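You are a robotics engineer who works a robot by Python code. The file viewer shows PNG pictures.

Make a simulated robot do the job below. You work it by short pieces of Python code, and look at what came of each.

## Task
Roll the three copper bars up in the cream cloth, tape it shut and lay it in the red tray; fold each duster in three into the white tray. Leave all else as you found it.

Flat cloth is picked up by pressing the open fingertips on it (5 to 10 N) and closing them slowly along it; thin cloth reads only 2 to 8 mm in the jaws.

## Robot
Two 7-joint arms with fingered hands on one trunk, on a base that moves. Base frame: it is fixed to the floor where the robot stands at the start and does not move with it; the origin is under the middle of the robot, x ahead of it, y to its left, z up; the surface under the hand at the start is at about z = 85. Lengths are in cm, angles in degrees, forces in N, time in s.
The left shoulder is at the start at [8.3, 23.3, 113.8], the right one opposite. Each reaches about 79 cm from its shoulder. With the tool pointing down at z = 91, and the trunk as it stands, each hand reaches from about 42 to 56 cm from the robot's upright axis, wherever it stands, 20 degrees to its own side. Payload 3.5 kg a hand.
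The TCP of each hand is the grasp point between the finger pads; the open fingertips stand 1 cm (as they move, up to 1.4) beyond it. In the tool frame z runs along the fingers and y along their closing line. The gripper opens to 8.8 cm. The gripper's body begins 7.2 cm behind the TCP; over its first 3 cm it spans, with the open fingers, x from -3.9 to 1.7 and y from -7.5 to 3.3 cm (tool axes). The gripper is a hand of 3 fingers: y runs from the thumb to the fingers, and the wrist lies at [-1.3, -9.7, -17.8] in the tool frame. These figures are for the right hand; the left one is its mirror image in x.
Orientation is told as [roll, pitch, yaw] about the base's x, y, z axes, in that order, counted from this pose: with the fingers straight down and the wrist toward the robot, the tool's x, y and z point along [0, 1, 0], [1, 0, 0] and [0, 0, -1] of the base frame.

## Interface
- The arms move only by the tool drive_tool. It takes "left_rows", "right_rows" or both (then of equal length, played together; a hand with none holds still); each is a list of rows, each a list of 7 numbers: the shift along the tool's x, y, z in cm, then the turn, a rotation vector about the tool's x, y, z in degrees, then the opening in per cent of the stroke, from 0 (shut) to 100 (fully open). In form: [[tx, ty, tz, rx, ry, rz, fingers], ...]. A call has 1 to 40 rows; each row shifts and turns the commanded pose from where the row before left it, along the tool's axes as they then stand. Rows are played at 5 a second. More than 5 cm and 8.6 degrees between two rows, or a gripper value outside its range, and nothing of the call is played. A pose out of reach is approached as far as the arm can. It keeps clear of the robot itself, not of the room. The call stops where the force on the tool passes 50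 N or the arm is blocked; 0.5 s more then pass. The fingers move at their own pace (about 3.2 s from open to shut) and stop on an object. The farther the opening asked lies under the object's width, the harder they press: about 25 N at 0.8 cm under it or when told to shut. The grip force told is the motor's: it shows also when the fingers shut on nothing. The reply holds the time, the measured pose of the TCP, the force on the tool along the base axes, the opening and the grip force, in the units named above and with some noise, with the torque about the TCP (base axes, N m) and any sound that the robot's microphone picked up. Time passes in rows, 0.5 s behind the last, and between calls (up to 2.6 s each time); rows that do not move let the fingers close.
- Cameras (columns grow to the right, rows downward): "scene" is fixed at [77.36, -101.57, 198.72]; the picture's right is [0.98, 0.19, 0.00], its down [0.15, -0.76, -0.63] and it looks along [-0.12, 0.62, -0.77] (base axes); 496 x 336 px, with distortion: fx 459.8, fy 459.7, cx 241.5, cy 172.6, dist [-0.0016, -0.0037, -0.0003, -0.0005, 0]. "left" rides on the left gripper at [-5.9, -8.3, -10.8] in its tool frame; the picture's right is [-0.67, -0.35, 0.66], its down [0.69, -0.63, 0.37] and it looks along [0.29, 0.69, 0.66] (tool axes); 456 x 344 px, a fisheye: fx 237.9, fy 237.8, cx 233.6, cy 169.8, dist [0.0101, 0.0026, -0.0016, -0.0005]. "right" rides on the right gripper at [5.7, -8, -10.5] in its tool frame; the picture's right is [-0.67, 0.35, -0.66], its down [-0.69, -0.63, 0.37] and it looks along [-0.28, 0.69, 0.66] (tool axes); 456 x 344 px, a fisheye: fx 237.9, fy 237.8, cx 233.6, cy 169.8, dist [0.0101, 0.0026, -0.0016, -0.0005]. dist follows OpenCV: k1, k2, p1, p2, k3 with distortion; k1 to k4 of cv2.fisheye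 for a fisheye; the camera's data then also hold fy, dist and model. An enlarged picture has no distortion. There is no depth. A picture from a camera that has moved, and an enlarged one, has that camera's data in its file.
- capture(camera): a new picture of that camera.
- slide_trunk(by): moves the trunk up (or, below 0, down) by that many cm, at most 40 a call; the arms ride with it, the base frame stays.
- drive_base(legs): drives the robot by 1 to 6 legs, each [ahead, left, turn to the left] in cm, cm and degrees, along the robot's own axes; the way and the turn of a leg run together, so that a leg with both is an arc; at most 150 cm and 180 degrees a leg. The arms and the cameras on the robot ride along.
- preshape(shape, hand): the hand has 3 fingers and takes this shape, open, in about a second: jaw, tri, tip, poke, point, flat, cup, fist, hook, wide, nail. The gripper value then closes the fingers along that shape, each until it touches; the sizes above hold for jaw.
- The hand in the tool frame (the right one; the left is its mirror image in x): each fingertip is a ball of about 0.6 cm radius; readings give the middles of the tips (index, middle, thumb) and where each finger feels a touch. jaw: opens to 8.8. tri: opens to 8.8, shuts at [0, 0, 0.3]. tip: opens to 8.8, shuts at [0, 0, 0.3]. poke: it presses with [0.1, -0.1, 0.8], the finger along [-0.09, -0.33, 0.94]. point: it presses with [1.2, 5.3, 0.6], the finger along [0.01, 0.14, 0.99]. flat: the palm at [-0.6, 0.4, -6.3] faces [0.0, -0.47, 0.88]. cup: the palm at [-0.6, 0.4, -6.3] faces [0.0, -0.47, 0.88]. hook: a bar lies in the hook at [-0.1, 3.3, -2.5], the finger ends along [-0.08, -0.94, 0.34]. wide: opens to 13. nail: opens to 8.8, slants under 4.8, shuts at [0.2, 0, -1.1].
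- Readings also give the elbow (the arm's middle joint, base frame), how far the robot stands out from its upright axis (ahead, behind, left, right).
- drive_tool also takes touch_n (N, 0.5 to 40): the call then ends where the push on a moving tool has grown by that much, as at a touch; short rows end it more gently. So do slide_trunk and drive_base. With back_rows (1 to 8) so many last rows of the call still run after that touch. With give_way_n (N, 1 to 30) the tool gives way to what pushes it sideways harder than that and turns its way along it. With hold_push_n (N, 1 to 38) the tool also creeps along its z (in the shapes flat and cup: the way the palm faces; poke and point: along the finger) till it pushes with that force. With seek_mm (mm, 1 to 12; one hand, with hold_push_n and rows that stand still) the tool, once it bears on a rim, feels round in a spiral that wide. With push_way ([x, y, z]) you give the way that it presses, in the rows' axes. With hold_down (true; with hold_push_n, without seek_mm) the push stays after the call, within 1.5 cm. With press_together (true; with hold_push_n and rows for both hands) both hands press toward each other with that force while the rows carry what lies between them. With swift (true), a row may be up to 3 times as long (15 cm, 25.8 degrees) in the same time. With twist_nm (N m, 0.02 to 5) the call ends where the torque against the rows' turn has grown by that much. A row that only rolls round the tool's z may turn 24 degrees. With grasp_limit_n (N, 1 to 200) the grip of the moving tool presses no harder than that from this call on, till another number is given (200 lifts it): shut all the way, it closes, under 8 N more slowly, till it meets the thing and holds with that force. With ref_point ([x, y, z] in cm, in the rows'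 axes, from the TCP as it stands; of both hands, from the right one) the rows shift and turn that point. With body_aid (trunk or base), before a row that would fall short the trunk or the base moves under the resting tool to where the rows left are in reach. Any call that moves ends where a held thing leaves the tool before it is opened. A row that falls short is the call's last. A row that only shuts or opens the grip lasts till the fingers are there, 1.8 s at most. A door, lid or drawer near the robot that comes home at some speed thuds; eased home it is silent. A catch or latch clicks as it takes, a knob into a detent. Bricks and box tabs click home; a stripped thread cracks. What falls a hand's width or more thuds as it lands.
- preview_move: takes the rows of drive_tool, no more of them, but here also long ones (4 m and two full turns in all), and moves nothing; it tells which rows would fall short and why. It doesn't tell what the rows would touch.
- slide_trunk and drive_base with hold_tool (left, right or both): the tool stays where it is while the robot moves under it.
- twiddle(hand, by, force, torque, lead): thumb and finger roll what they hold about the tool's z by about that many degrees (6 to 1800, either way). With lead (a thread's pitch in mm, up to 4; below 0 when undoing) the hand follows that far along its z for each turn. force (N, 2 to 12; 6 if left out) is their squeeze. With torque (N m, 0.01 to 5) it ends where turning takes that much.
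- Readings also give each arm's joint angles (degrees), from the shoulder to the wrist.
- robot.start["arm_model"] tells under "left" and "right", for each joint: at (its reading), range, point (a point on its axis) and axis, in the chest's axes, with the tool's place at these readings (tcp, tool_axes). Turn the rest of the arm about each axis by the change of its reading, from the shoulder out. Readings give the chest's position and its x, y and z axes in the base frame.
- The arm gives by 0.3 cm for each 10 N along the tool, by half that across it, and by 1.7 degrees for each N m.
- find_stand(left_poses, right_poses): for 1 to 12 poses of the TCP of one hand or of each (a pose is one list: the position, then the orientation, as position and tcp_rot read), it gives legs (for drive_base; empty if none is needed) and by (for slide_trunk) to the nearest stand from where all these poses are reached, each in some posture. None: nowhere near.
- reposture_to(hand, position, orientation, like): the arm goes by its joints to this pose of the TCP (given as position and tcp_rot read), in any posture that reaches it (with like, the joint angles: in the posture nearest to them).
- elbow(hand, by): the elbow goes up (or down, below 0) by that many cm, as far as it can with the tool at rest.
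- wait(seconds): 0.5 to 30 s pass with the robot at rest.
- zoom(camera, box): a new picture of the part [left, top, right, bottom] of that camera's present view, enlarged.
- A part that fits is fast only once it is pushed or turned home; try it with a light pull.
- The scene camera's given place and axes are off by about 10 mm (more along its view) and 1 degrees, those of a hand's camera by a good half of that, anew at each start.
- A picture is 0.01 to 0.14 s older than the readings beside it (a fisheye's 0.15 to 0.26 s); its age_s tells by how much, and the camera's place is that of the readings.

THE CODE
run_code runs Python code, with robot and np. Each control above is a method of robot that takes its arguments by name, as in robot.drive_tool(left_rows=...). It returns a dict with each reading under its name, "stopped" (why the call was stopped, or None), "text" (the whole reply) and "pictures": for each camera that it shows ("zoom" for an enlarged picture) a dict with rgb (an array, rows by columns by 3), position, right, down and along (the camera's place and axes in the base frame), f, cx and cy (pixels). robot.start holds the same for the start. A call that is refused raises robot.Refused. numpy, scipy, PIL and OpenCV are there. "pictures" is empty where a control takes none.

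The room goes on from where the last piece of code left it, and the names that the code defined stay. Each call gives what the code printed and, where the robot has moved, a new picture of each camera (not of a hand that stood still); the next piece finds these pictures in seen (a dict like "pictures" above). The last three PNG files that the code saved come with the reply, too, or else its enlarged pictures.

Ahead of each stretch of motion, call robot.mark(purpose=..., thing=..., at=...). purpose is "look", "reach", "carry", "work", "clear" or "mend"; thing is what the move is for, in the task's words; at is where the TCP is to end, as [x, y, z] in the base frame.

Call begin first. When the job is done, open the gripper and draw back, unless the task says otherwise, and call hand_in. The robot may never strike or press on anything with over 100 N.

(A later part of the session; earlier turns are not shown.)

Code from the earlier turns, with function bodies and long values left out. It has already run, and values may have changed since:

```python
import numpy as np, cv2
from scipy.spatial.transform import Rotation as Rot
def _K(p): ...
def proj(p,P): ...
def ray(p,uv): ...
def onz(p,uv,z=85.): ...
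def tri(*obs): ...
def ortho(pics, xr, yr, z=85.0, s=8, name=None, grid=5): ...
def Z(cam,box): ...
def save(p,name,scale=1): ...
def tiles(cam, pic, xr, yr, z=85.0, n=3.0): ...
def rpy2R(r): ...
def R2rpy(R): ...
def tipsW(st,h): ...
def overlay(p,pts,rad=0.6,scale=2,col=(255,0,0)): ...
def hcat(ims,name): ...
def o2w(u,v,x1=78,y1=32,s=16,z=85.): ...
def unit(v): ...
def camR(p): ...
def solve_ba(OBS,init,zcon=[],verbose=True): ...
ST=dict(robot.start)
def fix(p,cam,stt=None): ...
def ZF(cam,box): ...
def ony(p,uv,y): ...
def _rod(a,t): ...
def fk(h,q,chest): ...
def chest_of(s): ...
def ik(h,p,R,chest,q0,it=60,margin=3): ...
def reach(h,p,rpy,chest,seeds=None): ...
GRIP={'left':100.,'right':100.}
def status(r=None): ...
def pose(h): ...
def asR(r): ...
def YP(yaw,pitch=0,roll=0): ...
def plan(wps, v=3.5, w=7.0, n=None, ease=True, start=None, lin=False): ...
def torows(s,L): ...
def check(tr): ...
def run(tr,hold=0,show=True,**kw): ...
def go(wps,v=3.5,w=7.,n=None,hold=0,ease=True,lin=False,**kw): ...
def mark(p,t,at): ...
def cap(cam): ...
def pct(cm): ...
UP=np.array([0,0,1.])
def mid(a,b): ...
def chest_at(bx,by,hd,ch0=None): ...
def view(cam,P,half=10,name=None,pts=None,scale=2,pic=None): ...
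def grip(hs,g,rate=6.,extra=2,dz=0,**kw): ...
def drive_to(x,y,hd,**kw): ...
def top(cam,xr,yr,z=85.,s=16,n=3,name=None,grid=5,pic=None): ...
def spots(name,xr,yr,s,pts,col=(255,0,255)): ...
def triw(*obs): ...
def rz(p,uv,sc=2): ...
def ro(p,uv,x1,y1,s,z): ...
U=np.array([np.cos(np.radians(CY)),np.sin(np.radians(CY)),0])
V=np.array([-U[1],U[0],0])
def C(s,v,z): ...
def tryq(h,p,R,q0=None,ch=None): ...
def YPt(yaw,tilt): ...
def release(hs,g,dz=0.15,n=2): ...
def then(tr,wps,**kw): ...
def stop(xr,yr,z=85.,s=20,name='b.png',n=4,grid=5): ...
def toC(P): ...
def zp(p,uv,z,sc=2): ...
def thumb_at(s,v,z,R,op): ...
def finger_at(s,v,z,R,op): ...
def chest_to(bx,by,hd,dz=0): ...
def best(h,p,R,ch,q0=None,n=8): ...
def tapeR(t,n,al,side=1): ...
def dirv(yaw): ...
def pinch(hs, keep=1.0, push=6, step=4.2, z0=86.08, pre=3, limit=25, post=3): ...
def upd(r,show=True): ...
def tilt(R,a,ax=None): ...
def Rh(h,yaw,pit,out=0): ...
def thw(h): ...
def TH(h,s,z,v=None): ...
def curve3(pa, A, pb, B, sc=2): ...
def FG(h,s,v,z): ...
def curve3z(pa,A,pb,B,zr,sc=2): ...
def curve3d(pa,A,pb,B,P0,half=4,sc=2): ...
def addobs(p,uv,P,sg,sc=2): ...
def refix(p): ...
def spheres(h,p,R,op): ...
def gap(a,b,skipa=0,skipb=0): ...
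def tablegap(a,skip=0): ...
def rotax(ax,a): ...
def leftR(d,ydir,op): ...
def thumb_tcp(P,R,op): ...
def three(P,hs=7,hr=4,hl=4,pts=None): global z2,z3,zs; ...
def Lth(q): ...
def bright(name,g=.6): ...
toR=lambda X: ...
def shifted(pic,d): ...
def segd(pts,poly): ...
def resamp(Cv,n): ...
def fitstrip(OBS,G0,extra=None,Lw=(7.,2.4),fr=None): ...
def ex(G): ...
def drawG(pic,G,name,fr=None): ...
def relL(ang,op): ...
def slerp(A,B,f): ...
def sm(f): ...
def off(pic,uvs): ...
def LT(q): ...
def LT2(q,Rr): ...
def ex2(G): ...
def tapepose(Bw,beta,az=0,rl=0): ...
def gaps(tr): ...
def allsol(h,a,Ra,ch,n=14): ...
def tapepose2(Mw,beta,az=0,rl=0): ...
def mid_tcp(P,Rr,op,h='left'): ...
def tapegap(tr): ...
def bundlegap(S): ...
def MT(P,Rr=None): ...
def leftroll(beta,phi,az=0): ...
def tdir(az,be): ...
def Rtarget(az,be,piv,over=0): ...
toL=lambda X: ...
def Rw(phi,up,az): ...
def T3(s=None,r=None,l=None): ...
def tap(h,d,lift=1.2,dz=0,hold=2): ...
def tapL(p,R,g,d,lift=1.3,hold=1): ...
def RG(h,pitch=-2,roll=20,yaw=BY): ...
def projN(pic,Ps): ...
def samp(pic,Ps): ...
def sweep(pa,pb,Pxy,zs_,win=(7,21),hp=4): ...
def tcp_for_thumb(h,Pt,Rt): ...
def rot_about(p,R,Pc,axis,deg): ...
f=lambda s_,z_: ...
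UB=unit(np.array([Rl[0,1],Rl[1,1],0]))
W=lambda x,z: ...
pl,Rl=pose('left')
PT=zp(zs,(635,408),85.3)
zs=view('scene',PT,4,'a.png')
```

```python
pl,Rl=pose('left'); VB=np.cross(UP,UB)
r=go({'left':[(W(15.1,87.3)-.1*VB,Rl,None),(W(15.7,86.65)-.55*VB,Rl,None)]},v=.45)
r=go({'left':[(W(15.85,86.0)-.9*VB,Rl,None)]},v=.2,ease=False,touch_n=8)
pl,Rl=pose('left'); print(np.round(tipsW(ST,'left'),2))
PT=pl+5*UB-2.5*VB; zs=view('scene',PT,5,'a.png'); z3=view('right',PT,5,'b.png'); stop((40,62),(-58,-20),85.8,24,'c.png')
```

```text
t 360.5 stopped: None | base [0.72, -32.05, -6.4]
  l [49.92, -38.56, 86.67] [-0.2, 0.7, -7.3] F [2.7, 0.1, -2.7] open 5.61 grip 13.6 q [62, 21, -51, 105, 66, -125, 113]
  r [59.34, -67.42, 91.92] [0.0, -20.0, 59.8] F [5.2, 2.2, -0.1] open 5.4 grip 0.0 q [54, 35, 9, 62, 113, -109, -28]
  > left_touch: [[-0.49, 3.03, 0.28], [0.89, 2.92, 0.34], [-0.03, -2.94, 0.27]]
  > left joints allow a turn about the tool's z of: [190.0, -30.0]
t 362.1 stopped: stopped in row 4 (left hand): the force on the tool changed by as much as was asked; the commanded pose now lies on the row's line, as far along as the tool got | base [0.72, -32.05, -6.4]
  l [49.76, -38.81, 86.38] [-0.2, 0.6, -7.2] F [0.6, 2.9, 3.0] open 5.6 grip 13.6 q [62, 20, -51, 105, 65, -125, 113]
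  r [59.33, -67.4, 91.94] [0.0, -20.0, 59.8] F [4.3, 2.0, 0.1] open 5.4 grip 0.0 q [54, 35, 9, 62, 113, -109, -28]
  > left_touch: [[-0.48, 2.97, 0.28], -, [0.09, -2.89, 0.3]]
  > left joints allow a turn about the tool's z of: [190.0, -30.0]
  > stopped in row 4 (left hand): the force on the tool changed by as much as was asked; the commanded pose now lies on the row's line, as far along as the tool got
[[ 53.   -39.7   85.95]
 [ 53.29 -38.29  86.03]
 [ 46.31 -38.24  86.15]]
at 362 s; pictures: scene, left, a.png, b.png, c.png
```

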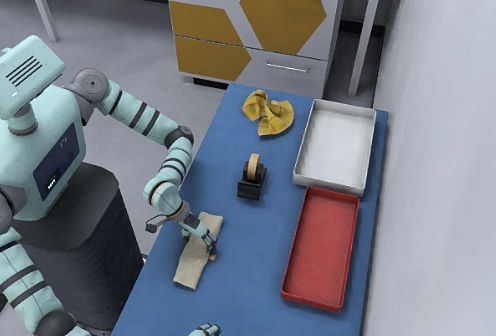

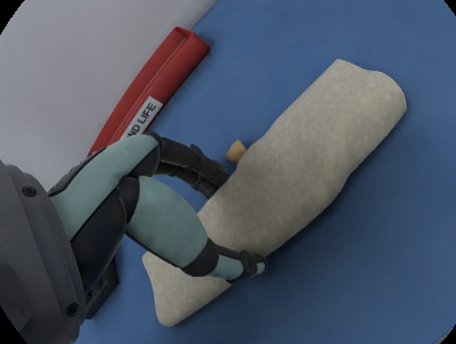

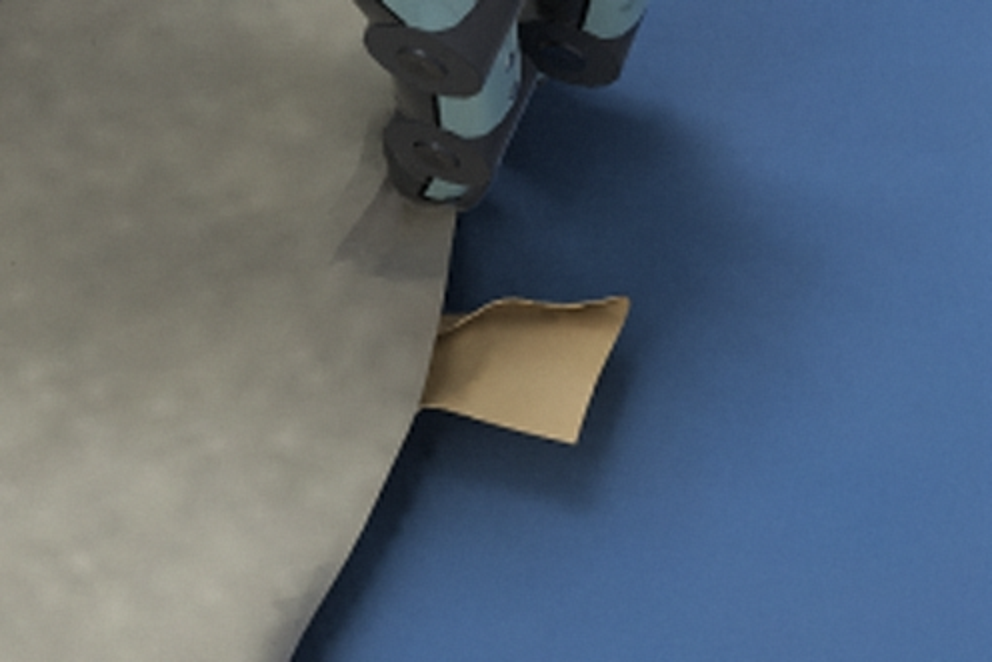

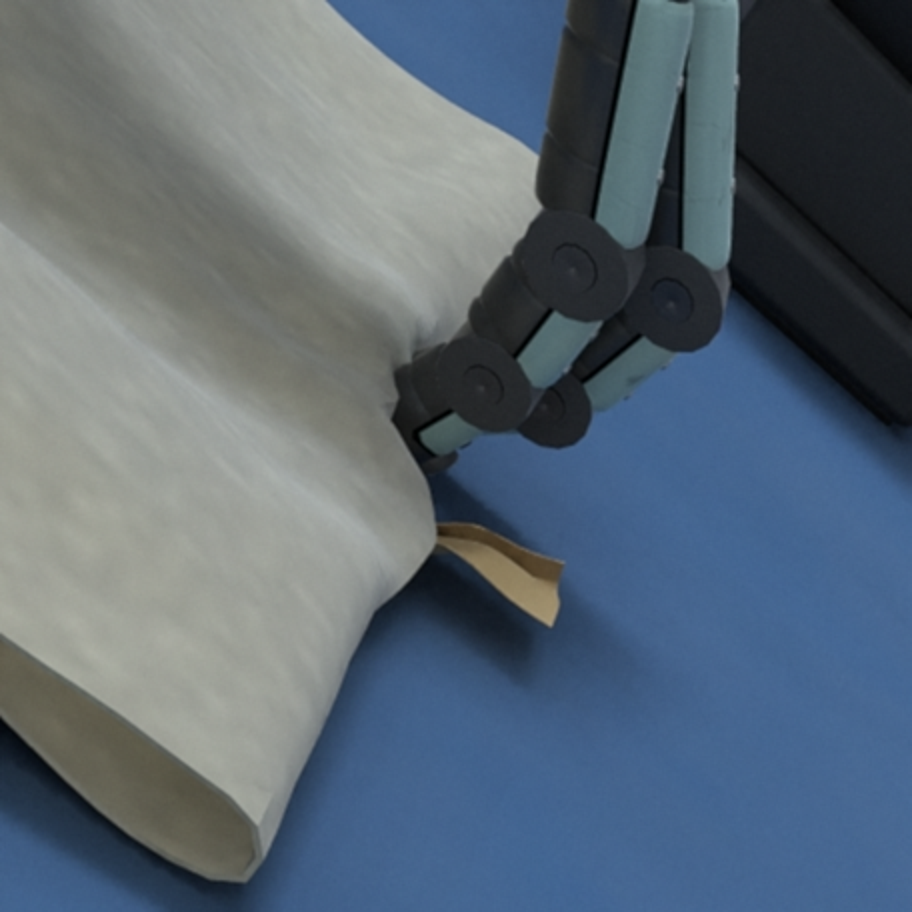

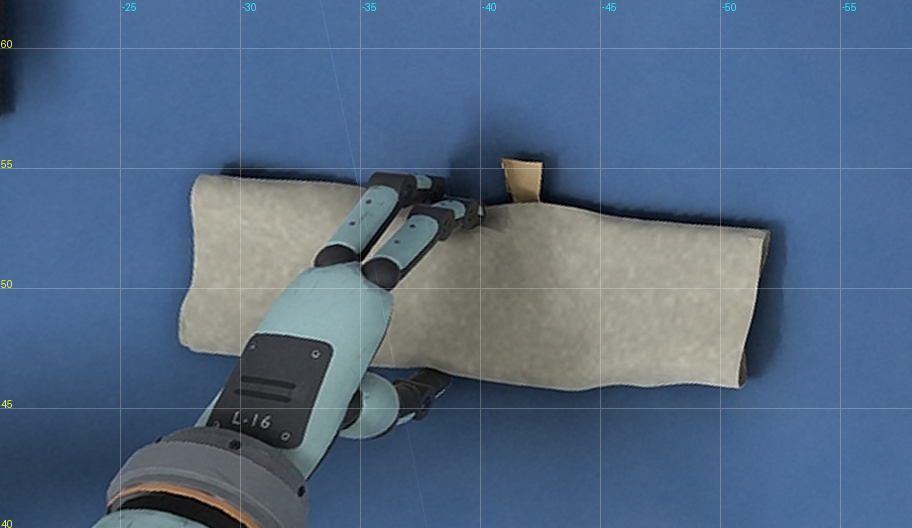

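```python
z2=view('left',PT,5,'c.png')
for k in [dict(s=(577,443),r=(552,627)),dict(s=(629,297),r=(564,562)),dict(s=(622,322),r=(557,588)),dict(s=(420,405),r=(437,545))]:
    X,e=T3(**k); print(k,np.round(X,2),np.round(e,2))
mark('reach','tape',[56.5,-41.8,86.2])
r=robot.preshape(shape='poke',hand='right'); upd(r); print(r['text'])
view('left',pose('right')[0],7,'a.png'); view('right',pose('right')[0],8,'b.png')
```

```text
{'s': (577, 443), 'r': (552, 627)} [ 55.26 -42.57  85.72] [0.02 0.02]
{'s': (629, 297), 'r': (564, 562)} [ 55.34 -40.9   85.89] [0.06 0.06]
{'s': (622, 322), 'r': (557, 588)} [ 55.36 -41.09  85.62] [0.01 0.01]
{'s': (420, 405), 'r': (437, 545)} [ 53.62 -42.45  85.67] [0.04 0.04]
t 363.8 stopped: None | base [0.72, -32.05, -6.4]
  l [49.77, -38.81, 86.38] [-0.2, 0.6, -7.2] F [-0.4, 2.6, 2.6] open 5.6 grip 14.2 q [62, 20, -51, 105, 65, -125, 113]
  r [59.33, -67.4, 91.93] [0.0, -20.0, 59.8] F [4.8, 1.7, -1.1] open 0.0 grip 0.0 q [54, 35, 9, 62, 113, -109, -28]
  > left_touch: [[-0.48, 3.02, 0.36], -, [0.08, -3.01, 0.33]]
time: 363.8
left_position: [49.77, -38.81, 86.38]
left_tcp_rot: [-0.2, 0.6, -7.2]
left_ft_force: [-0.4, 2.6, 2.6]
left_torque: [-0.21, -0.17, -0.18]
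left_opening: 5.6
left_grip_force: 14.2
left_shape: jaw
left_fingertips: [[-0.48, 3.33, 0.4], [0.96, 3.44, 0.31], [0.13, -3.49, 0.27]]
left_touch: [[-0.48, 3.02, 0.36], -, [0.08, -3.01, 0.33]]
left_joint angles: [61.5, 20.5, -51.2, 105.0, 64.7, -125.0, 113.0]
left_elbow: [36.0, -9.1, 95.8]
right_position: [59.33, -67.4, 91.93]
right_tcp_rot: [0.0, -20.0, 59.8]
right_ft_force: [4.8, 1.7, -1.1]
right_torque: [-0.19, 0.48, 0.29]
right_opening: 0.0
right_grip_force: 0.0
right_shape: poke
right_fingertips: [[0.09, 0.38, 0.37], [-0.7, -0.27, -3.83], [1.03, 0.13, -3.22]]
right_joint angles: [53.7, 35.3, 9.3, 61.8, 113.2, -109.1, -28.3]
right_elbow: [26.1, -72.9, 97.4]
trunk travel left (down, up): [-20.3, 25.2]
robot x, y, heading: [0.72, -32.05, -6.4]
stands out: [65.0, 25.0, 33.0, 48.0]
chest position: [2.82, -32.69, 112.44]
chest axes: [[0.979, -0.1103, -0.1714], [0.1121, 0.9937, 0.0008], [0.1703, -0.02, 0.9852]]
at 364 s; pictures: scene, right, c.png, a.png, b.png
```

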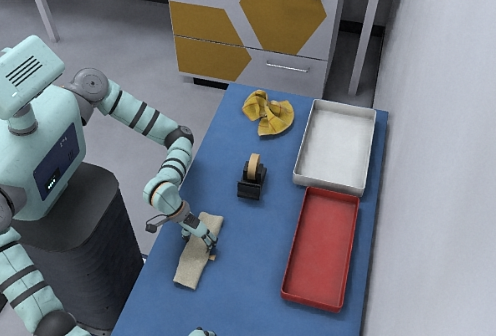

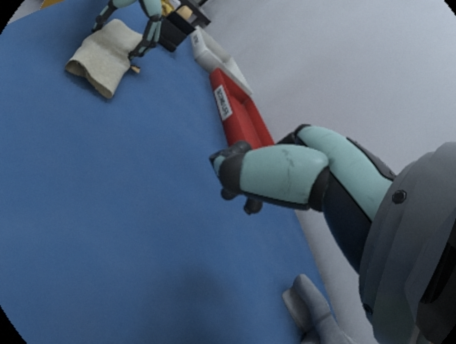

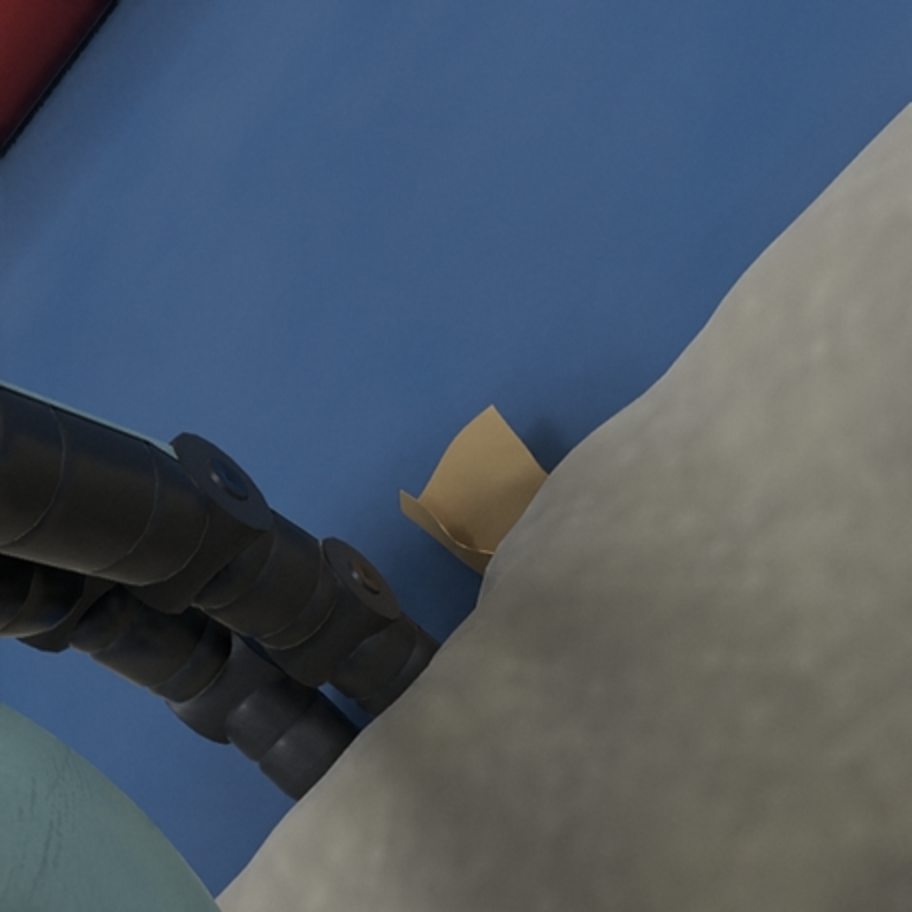

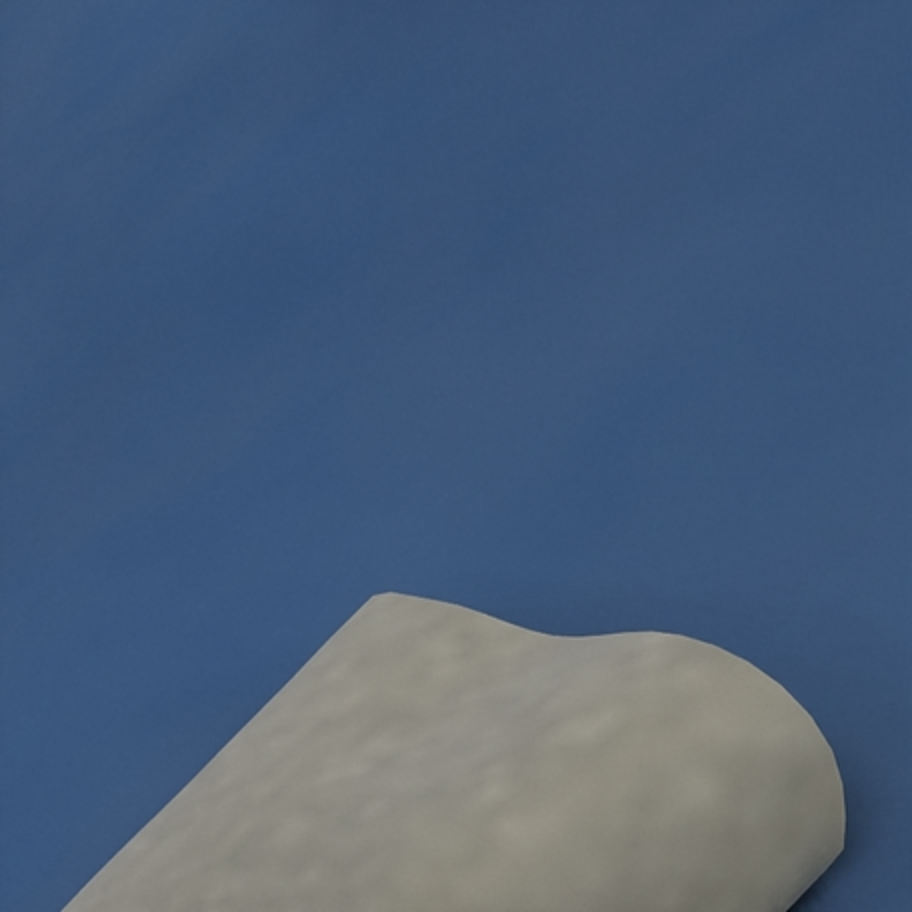

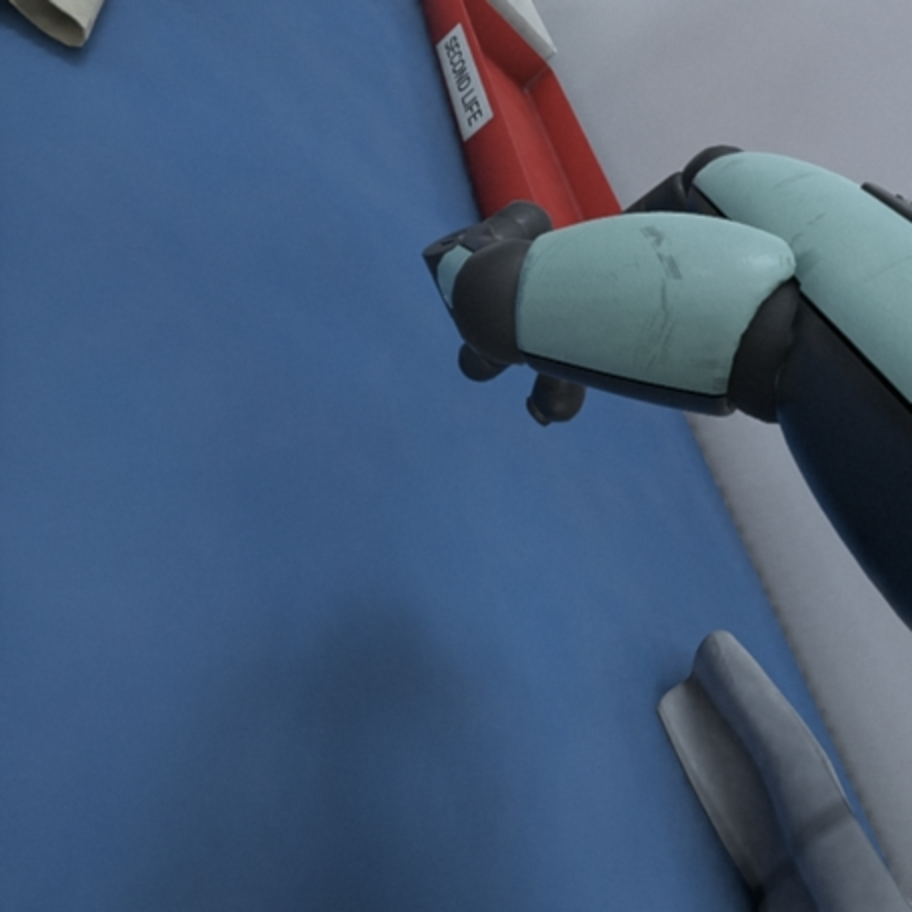

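```python
TIP=np.array([.09,.38,.37])
def sph_poke(p,R):
    S=[(TIP,.6),([.2,.9,-.9],.72),([.35,1.8,-1.6],.65),([.5,2.6,-2.4],.9),([.6,2.5,-4.2],.8),([.6,2.4,-6],.85),([-1.1,2.4,-6],.85),([-1.1,2,-4],.8),([-1.1,1.4,-2.2],.95),([-.9,-.3,-2.4],.75),([-.7,-.27,-3.83],.6),
       ([.3,-3.3,-6.5],1.8),([1,-3.4,-3.6],1.2),([1.1,-1.5,-2.6],.9),([1.03,.13,-3.22],.6),([-.8,.5,-7],2),([-1,-2.5,-9.5],2.3),([-1.3,-5.5,-12.2],3.9),([-1.3,-9.7,-17.8],5),([5.9,-8.7,-11.2],2.2)]
    return p+np.array([s[0] for s in S],float)@R.T,np.array([s[1] for s in S])
pl,Rl=pose('left'); SL=spheres('left',pl,Rl,5.7)
a_=unit(np.array([-.09,-.33,.94])); n_=np.array([0,.94,.33]); NAIL=[.55*n_+.45*a_+np.array([x,0,0]) for x in (-.4,.4)]
KP=[(56.1,-41.85,85.65),(54.5,-41.7,86),(53.1,-41.6,85.85),(52.5,-41.6,87.1),(50.8,-41.5,87.1)]
res=[]; ch=chest_of(ST)
for yaw in range(0,121,15):
  for pitch in (-50,-40,-30,-20,-10):
    for roll in (-30,-15,0,15,30,45):
        R=YP(yaw,pitch,roll); gs=[];tg=[]
        for k in KP:
            S=sph_poke(np.array(k)-R@TIP,R); gs.append(gap(SL,S)[0]); tg.append((S[0][1:,2]-S[1][1:]).min()-85)
        nl=max(-(R@q)[2] for q in NAIL)
        res.append((min(gs),min(tg),nl,yaw,pitch,roll))
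res=[r_ for r_ in res if r_[1]>.6 and r_[0]>.45]; res.sort(key=lambda r_:r_[2]-.3*r_[0])
for r_ in res[:16]:
    R=YP(*r_[3:]); print(np.round(r_,2),best('right',np.array(KP[2])-R@TIP,R,ch)[:2])
```

```text
[  0.5    0.93   0.46  15.   -30.    30.  ] (array([ 22.,  -2.,  -1., 106.,  62., -69.,   5.]), np.float64(0.0))
[  0.5    0.93   0.46  30.   -30.    30.  ] (array([ 29.,   5.,   0.,  96.,  84., -78.,  -3.]), np.float64(0.0))
[  0.7    0.85   0.57  15.   -20.    45.  ] (array([ 28.,   6.,  -1.,  97.,  80., -75.,  17.]), np.float64(0.0))
[  0.7    0.85   0.57  30.   -20.    45.  ] (array([ 36.,  11.,  -2.,  85.,  99., -85.,   8.]), np.float64(0.0))
[  0.6    0.84   0.66  30.   -10.    45.  ] (array([ 40.,  15.,  -6.,  84.,  98., -88.,  21.]), np.float64(0.0))
at 364 s; pictures: none, as the robot has not moved
```

```python
RK=YP(28,-22,42); GRIP['right']=0
ball=lambda P,R=None: np.array(P,float)-(RK if R is None else R)@TIP
def pgaps(tr): 
    pl,Rl=pose('left'); SL=spheres('left',pl,Rl,5.7); o=[]
    for q,Q,g in tr['right']:
        S=sph_poke(q,Q); o.append((gap(SL,S)[0],(S[0][1:,2]-S[1][1:]).min()-85))
    return np.round(o,1).T
def ballnow():
    return np.array(tipsW(ST,'right')[0])
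p,R=pose('right')
tr=plan({'right':[(ball((58,-48,90)),slerp(R,RK,.85),0),(ball((56.7,-42.4,87.2)),RK,0),(ball((56.45,-41.9,86.1)),RK,0)]},v=[3.5,2,.8],w=6.5)
t=check(tr); g_=pgaps(tr); print(g_)
if 'every row' in t and g_[0].min()>.5:
    run(tr); r=go({'right':[(ball((56.35,-41.9,85.6)),RK,0)]},v=.2,ease=False,touch_n=6)
    print(ballnow())
    PT=np.array([54,-41.7,86]); three(PT,5,5,4)
```

```text
preview(12 rows): every row is in reach
right fingertips at the last pose, as now bent (base frame): [[56.4, -41.8, 86.1], [56.6, -45.5, 88.2], [55.9, -44.0, 89.0]]
[[23.7 20.4 16.9 13.5 10.5  8.   5.7  3.6  2.3  2.1  2.   2. ]
 [ 7.4  7.3  7.   6.6  6.2  5.6  5.   4.   3.   2.1  1.6  1.4]]
t 366.6 stopped: None | base [0.72, -32.05, -6.4]
  l [49.77, -38.76, 86.37] [-0.2, 0.6, -7.3] F [-1.9, 1.9, 2.5] open 5.6 grip 13.9 q [62, 21, -51, 105, 65, -125, 113]
  r [56.18, -42.34, 86.1] [41.9, -21.9, 28.2] F [3.8, -0.6, 1.6] open 0.0 grip 0.0 q [40, 13, -4, 81, 96, -78, 4]
  > left_touch: [[-0.5, 3.0, 0.4], -, [-0.04, -2.86, 0.34]]
  > right joints allow a turn about the tool's z of: [120.0, -60.0]
t 367.4 stopped: None | base [0.72, -32.05, -6.4]
  l [49.76, -38.76, 86.38] [-0.2, 0.6, -7.3] F [-0.5, 1.9, 2.2] open 5.6 grip 13.8 q [62, 21, -51, 105, 65, -125, 113]
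  r [56.08, -42.4, 85.71] [41.8, -22.0, 28.2] F [-0.7, 0.4, -0.8] open 0.0 grip 0.1 q [40, 13, -4, 81, 96, -78, 4]
  > left_touch: [[-0.54, 3.03, 0.41], -, [-0.04, -2.94, 0.26]]
  > right joints allow a turn about the tool's z of: [120.0, -60.0]
[ 55.96 -42.08  85.61]
at 367 s; pictures: scene, right, a.png, b.png, c.png
```

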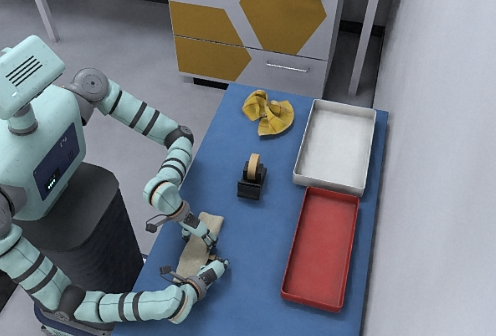

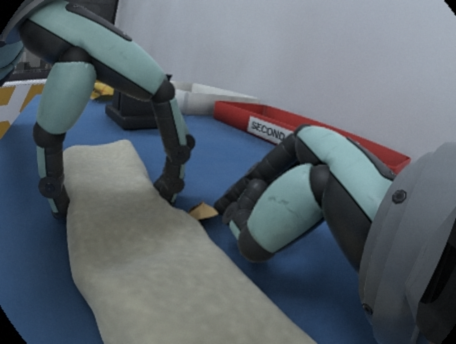

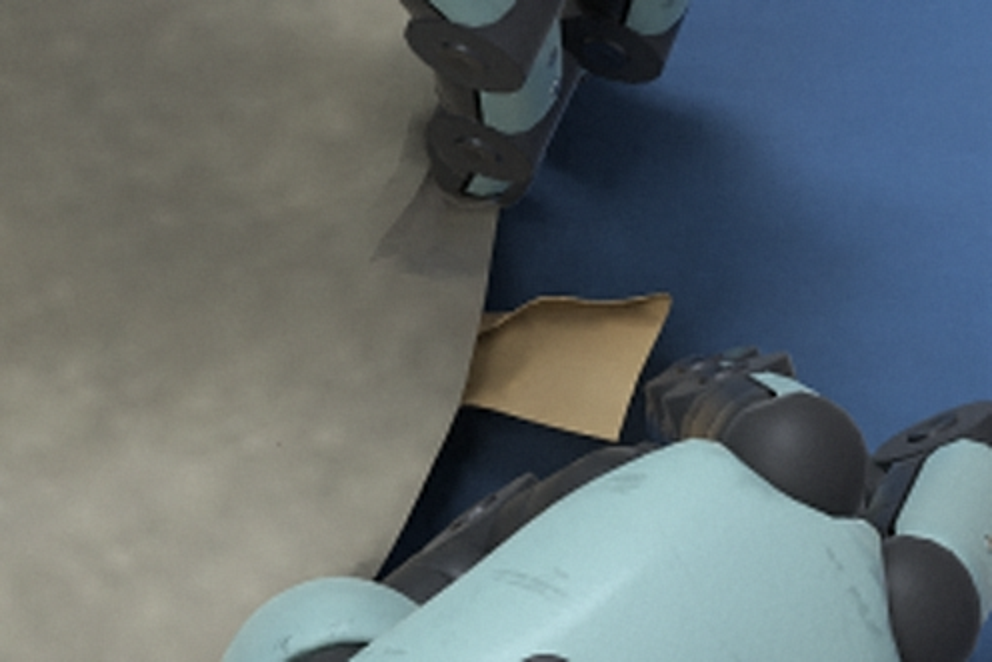

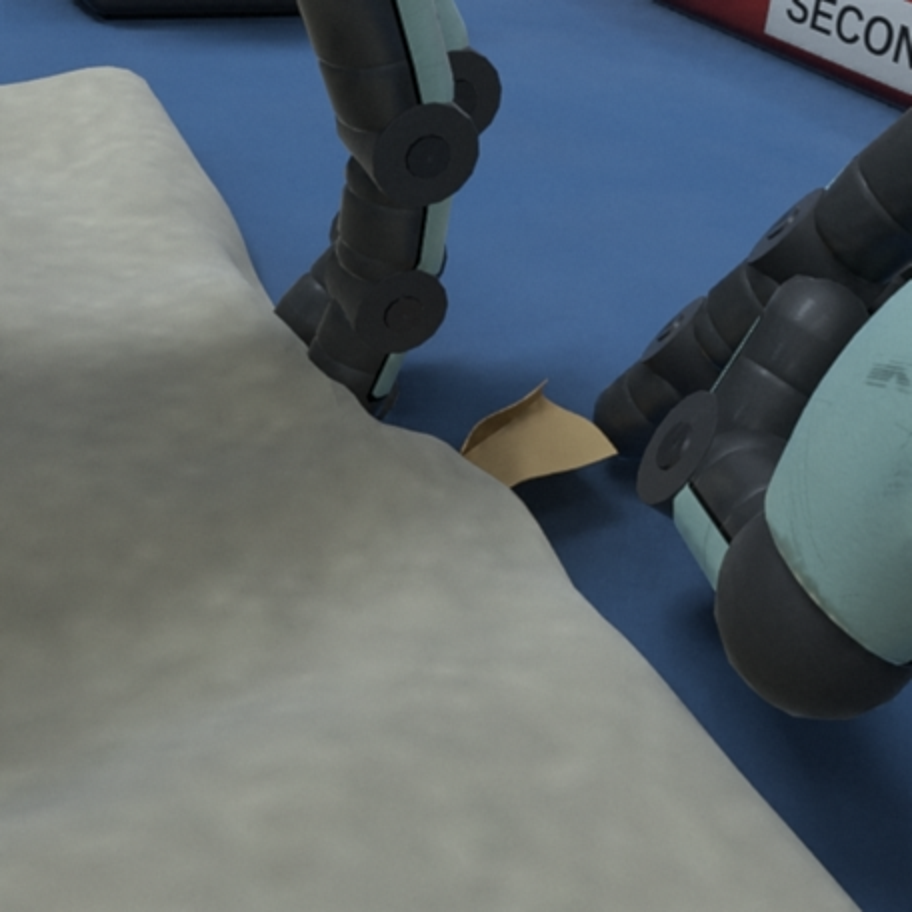

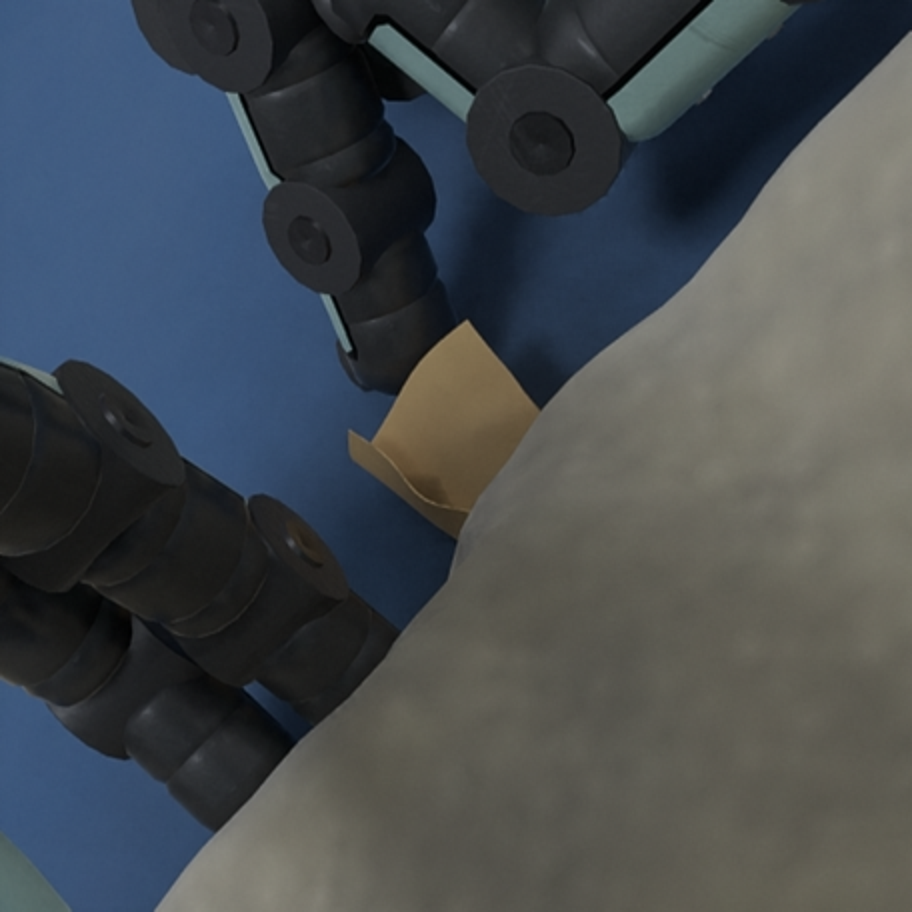

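```python
p,R=pose('right'); print(ST['right_fingertips']); TIP=np.array(ST['right_fingertips'][0])
X,e=T3(r=(676,441),l=(541,143)); print(X,e,R.T@(X-p))
z2b=view('left',np.array([53,-46,87.5]),6,'c.png')
S=sph_poke(p,R); print(np.round(np.c_[S[0],S[1]][[11,12,13,19]],1))
z3b=view('right',np.array([53.5,-45.5,87.5]),6,'b.png')
```

```text
[[0.18, 0.01, 0.31], [-0.71, -0.28, -3.96], [0.51, -0.29, -3.41]]
[ 54.3  -44.43  87.25] [0.09 0.09] [ 0.88 -1.77 -2.4 ]
[[ 53.7 -48.4  89.2   1.8]
 [ 53.  -45.9  87.5   1.2]
 [ 54.4 -44.3  87.6   0.9]
 [ 46.4 -51.1  93.8   2.2]]
at 367 s; pictures: c.png, b.png
```

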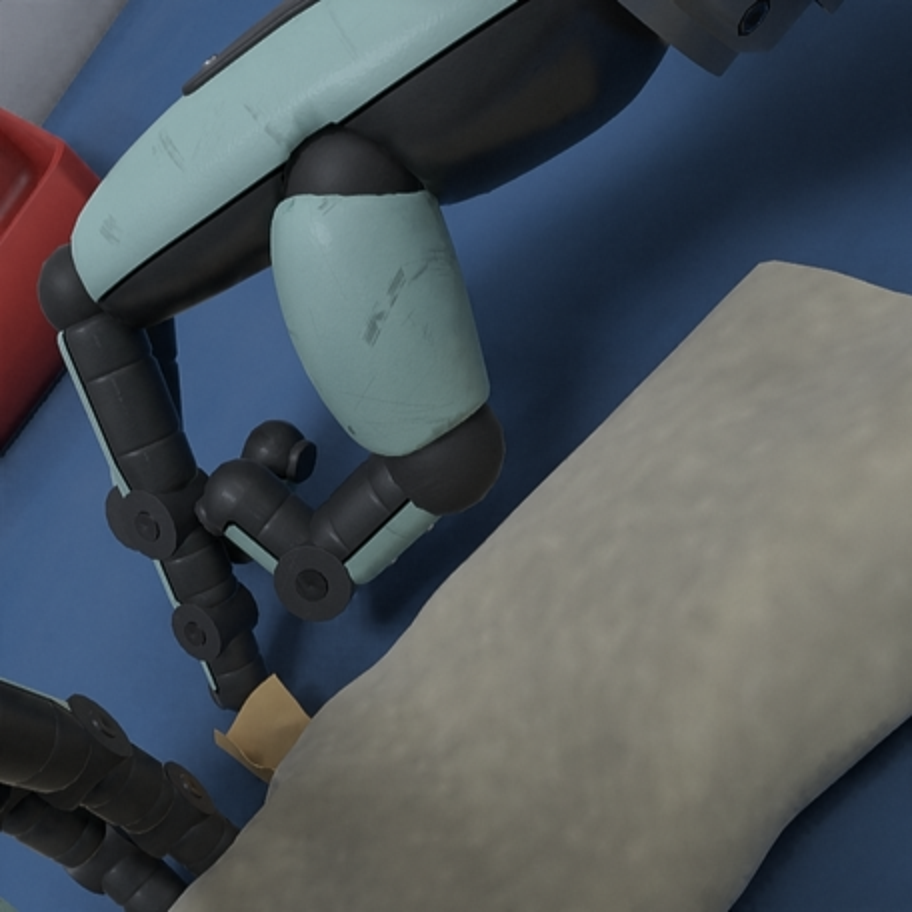

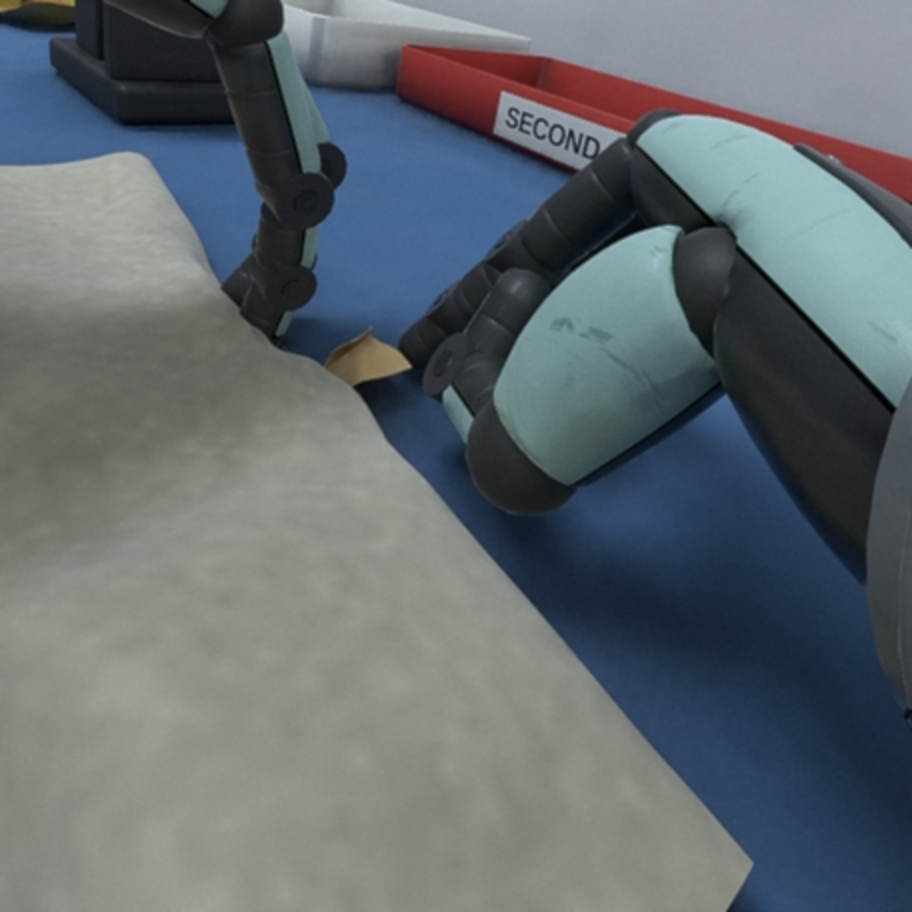

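```python
X,e=triw(rz(z3b,(525,452)),rz(z2b,(443,453))); MP=R.T@(X-p); print(X,e,MP)
def sph_poke(p,R):
    S=[(TIP,.6),([.25,.45,-.95],.75),([.35,.85,-1.8],.62),([.4,1.25,-2.7],.85),([.5,1.8,-4.3],.75),([.6,2.4,-6],.85),([-1.1,2.4,-6],.85),([-1.1,2,-4],.8),([-1.1,1.4,-2.2],.95),([-.9,-.3,-2.4],.75),([-.7,-.27,-3.9],.6),
       ([.0,-3.3,-6.2],1.6),(MP,1.0),([.3,-1.8,-2.4],.9),([.5,-.3,-3.4],.6),([-.8,.5,-7],2),([-1,-2.5,-9.5],2.3),([-1.3,-5.5,-12.2],3.9),([-1.3,-9.7,-17.8],5),([5.9,-8.7,-11.2],2.2)]
    return p+np.array([s[0] for s in S],float)@R.T,np.array([s[1] for s in S])
res=[]
for yaw in range(15,91,10):
  for pitch in (-25,-20,-15,-10,-5):
    for roll in (0,10,20,30,40):
        Q=YP(yaw,pitch,roll); gs=[]
        for k in KP: S=sph_poke(np.array(k)-Q@TIP,Q); gs.append(gap(SL,S)[0])
        S=sph_poke(np.array(KP[2])-Q@TIP,Q); tz=(S[0][11:14,2]-S[1][11:14]).min()
        res.append((min(gs),tz,np.degrees(Rot.from_matrix(Q@R.T).magnitude()),yaw,pitch,roll))
res=[r_ for r_ in res if r_[1]>87.1 and r_[0]>.5]; res.sort(key=lambda r_:r_[2])
for r_ in res[:10]:
    Q=YP(*r_[3:]); print(np.round(r_,2),best('right',np.array(KP[2])-Q@TIP,Q,ch)[:2])
```

```text
[ 53.33 -47.28  87.58] [0.09 0.09] [ 0.1  -3.69 -4.61]
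at 367 s; pictures: none, as the robot has not moved
```

```python
res=[]
for yaw in range(15,121,10):
  for pitch in (-40,-35,-30,-25,-20,-15,-10,-5):
    for roll in (-20,-10,0,10,20,30,35,40,45):
        Q=YP(yaw,pitch,roll); gs=[]
        for k in KP: S=sph_poke(np.array(k)-Q@TIP,Q); gs.append(gap(SL,S))
        S=sph_poke(np.array(KP[2])-Q@TIP,Q); tz=(S[0][11:14,2]-S[1][11:14]).min()
        j=int(np.argmin([g[0] for g in gs]))
        res.append((gs[j][0],tz,np.degrees(Rot.from_matrix(Q@R.T).magnitude()),yaw,pitch,roll,j,*gs[j][1:]))
res=[r_ for r_ in res if r_[1]>86.8]; res.sort(key=lambda r_:-r_[0]+.005*r_[2])
for r_ in res[:12]:
    Q=YP(*r_[3:6]); print(r_[:1],np.round(r_[1:7],2),r_[7:],best('right',np.array(KP[2])-Q@TIP,Q,ch)[:2])
```

```text
(np.float64(0.7),) [ 86.81  13.53  35.   -15.    30.     2.  ] ((np.int64(4), np.int64(0)),) (array([ 40.,  17., -11.,  90.,  89., -84.,  15.]), np.float64(0.01))
(np.float64(0.7),) [ 86.89  14.51  35.   -10.    35.     2.  ] ((np.int64(4), np.int64(0)),) (array([ 43.,  18., -11.,  86.,  94., -88.,  19.]), np.float64(0.0))
(np.float64(0.7),) [86.94 17.47 25.   -5.   40.    2.  ] ((np.int64(4), np.int64(0)),) (array([ 41.,  18., -12.,  89.,  89., -85.,  32.]), np.float64(0.01))
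(np.float64(0.7),) [86.94 18.23 35.   -5.   40.    2.  ] ((np.int64(4), np.int64(0)),) (array([ 46.,  19., -12.,  81.,  99., -91.,  24.]), np.float64(0.0))
(np.float64(0.6),) [87.07 18.95 35.   -5.   35.    2.  ] ((np.int64(6), np.int64(3)),) (array([ 46.,  19., -14.,  84.,  95., -91.,  25.]), np.float64(0.0))
(np.float64(0.5),) [ 87.01  16.86  35.   -10.    30.     2.  ] ((np.int64(6), np.int64(3)),) (array([ 43.,  18., -13.,  89.,  89., -87.,  21.]), np.float64(0.0))
(np.float64(0.5),) [ 86.81  18.52  45.   -15.    30.     2.  ] ((np.int64(6), np.int64(3)),) (array([ 45.,  17., -11.,  82., 100., -90.,   7.]), np.float64(0.01))
(np.float64(0.5),) [86.94 23.63 45.   -5.   40.    2.  ] ((np.int64(6), np.int64(3)),) (array([ 51.,  19., -13.,  71., 109., -98.,  16.]), np.float64(0.0))
(np.float64(0.4),) [ 86.89  20.2   45.   -10.    35.     2.  ] ((np.int64(6), np.int64(3)),) (array([ 48.,  18., -12.,  77., 104., -94.,  12.]), np.float64(0.0))
(np.float64(0.4),) [87.19 20.87 35.   -5.   30.    2.  ] ((np.int64(6), np.int64(3)),) (array([ 45.,  19., -15.,  87.,  90., -91.,  26.]), np.float64(0.0))
(np.float64(0.3),) [ 87.01  21.3   45.   -10.    30.     2.  ] ((np.int64(6), np.int64(3)),) (array([ 47.,  19., -13.,  81.,  99., -93.,  12.]), np.float64(0.0))
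(np.float64(0.3),) [87.07 23.69 45.   -5.   35.    2.  ] ((np.int64(6), np.int64(3)),) (array([ 51.,  19., -14.,  75., 104., -97.,  17.]), np.float64(0.0))
at 367 s; pictures: none, as the robot has not moved
```

```python
p,R=pose('right'); RK2=YP(33,-11,34); mark('work','tape',[51,-41.5,87.2])
path=[((55.78,-41.97,85.63),0),((55.6,-41.9,85.8),.1),((55.4,-41.87,86.0),.3),((55.1,-41.85,86.15),.55),((54.8,-41.8,86.2),.8),((54.5,-41.8,86.15),1)]
L=[(ball(P,slerp(R,RK2,f)),slerp(R,RK2,f),0) for P,f in path]
run({'right':L},hold=1); RK=RK2
print(ballnow()); three(np.array([53.6,-41.7,86.3]),5,4,3.5)
```

```text
t 369.6 stopped: None | base [0.72, -32.05, -6.4]
  l [49.77, -38.75, 86.38] [-0.2, 0.6, -7.3] F [-2.0, 1.8, 1.3] open 5.6 grip 13.5 q [62, 21, -51, 105, 65, -125, 113]
  r [54.62, -42.01, 86.29] [34.1, -10.9, 32.7] F [0.4, 1.5, -1.8] open 0.0 grip 0.1 q [44, 18, -11, 86, 91, -85, 20]
  > left_touch: [[-0.52, 2.99, 0.45], -, [0.03, -2.86, 0.3]]
  > right joints allow a turn about the tool's z of: [110.0, -70.0]
  > the right forearm leant on something, up to 7 N
[ 54.48 -41.72  86.14]
at 370 s; pictures: scene, right, a.png, b.png, c.png
```

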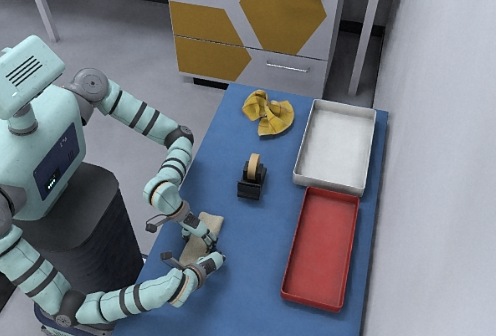

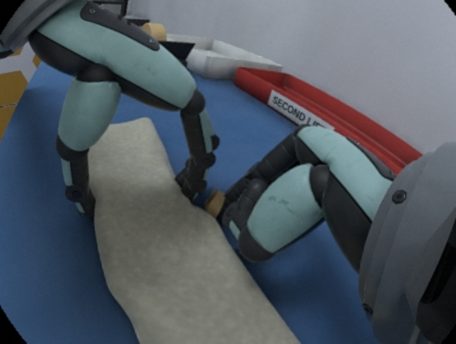

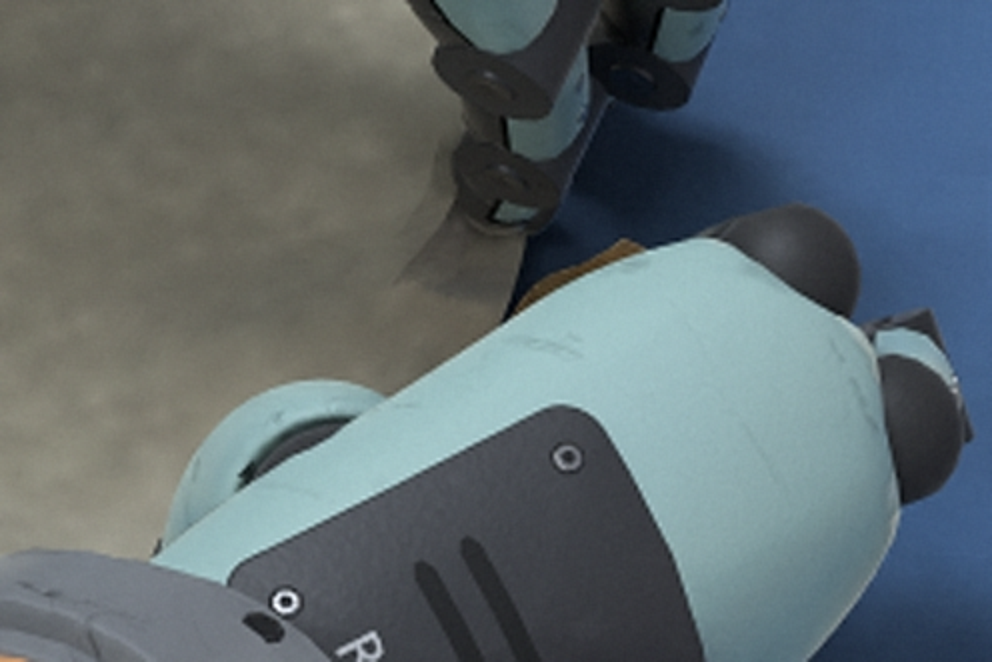

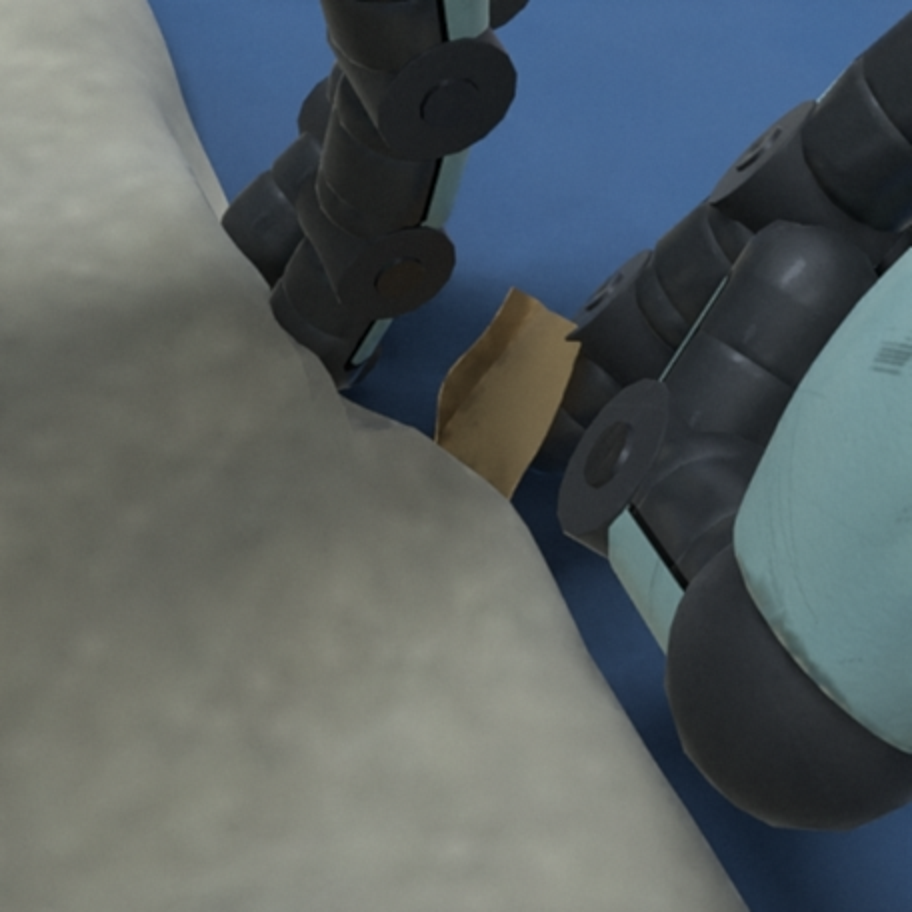

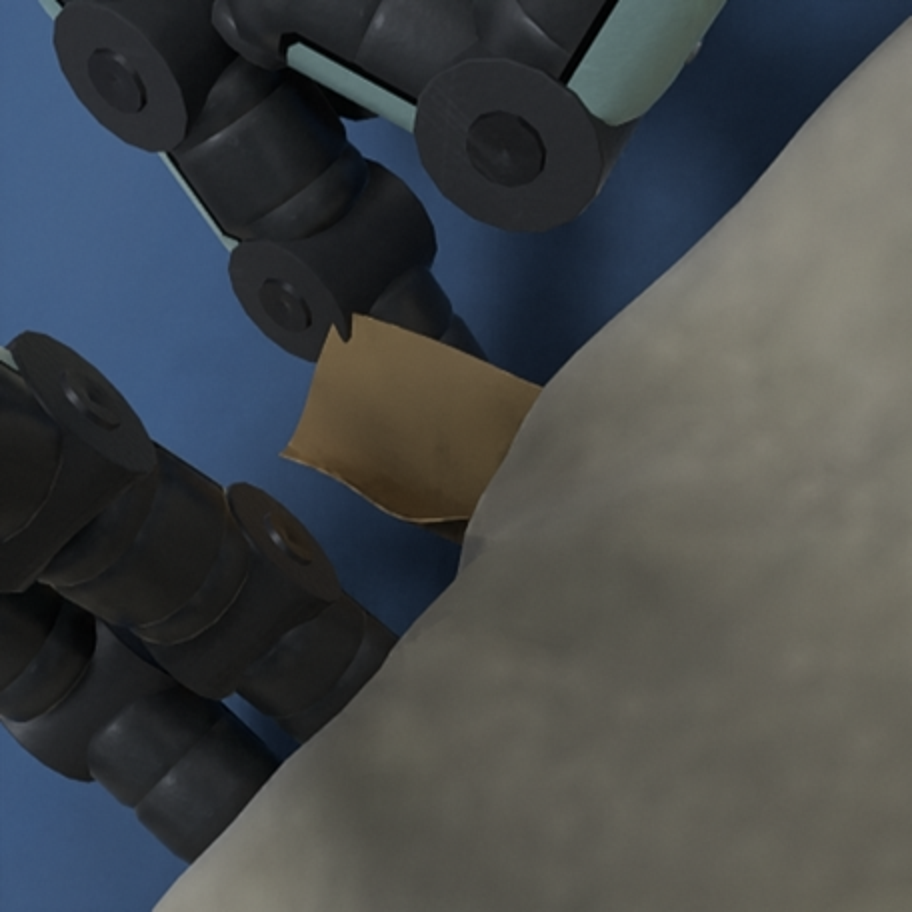

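```python
print(ST['right_elbow'],ST['left_elbow']); p,R=pose('right'); Wr=p+R@np.array([-1.3,-9.7,-17.8]); print(Wr)
view('scene',(Wr+np.array(ST['right_elbow']))/2,25,'a.png')
```

```text
[23.6, -64.6, 89.5] [36.0, -9.1, 95.8]
[ 50.35 -57.89  98.21]
at 370 s; pictures: a.png
```

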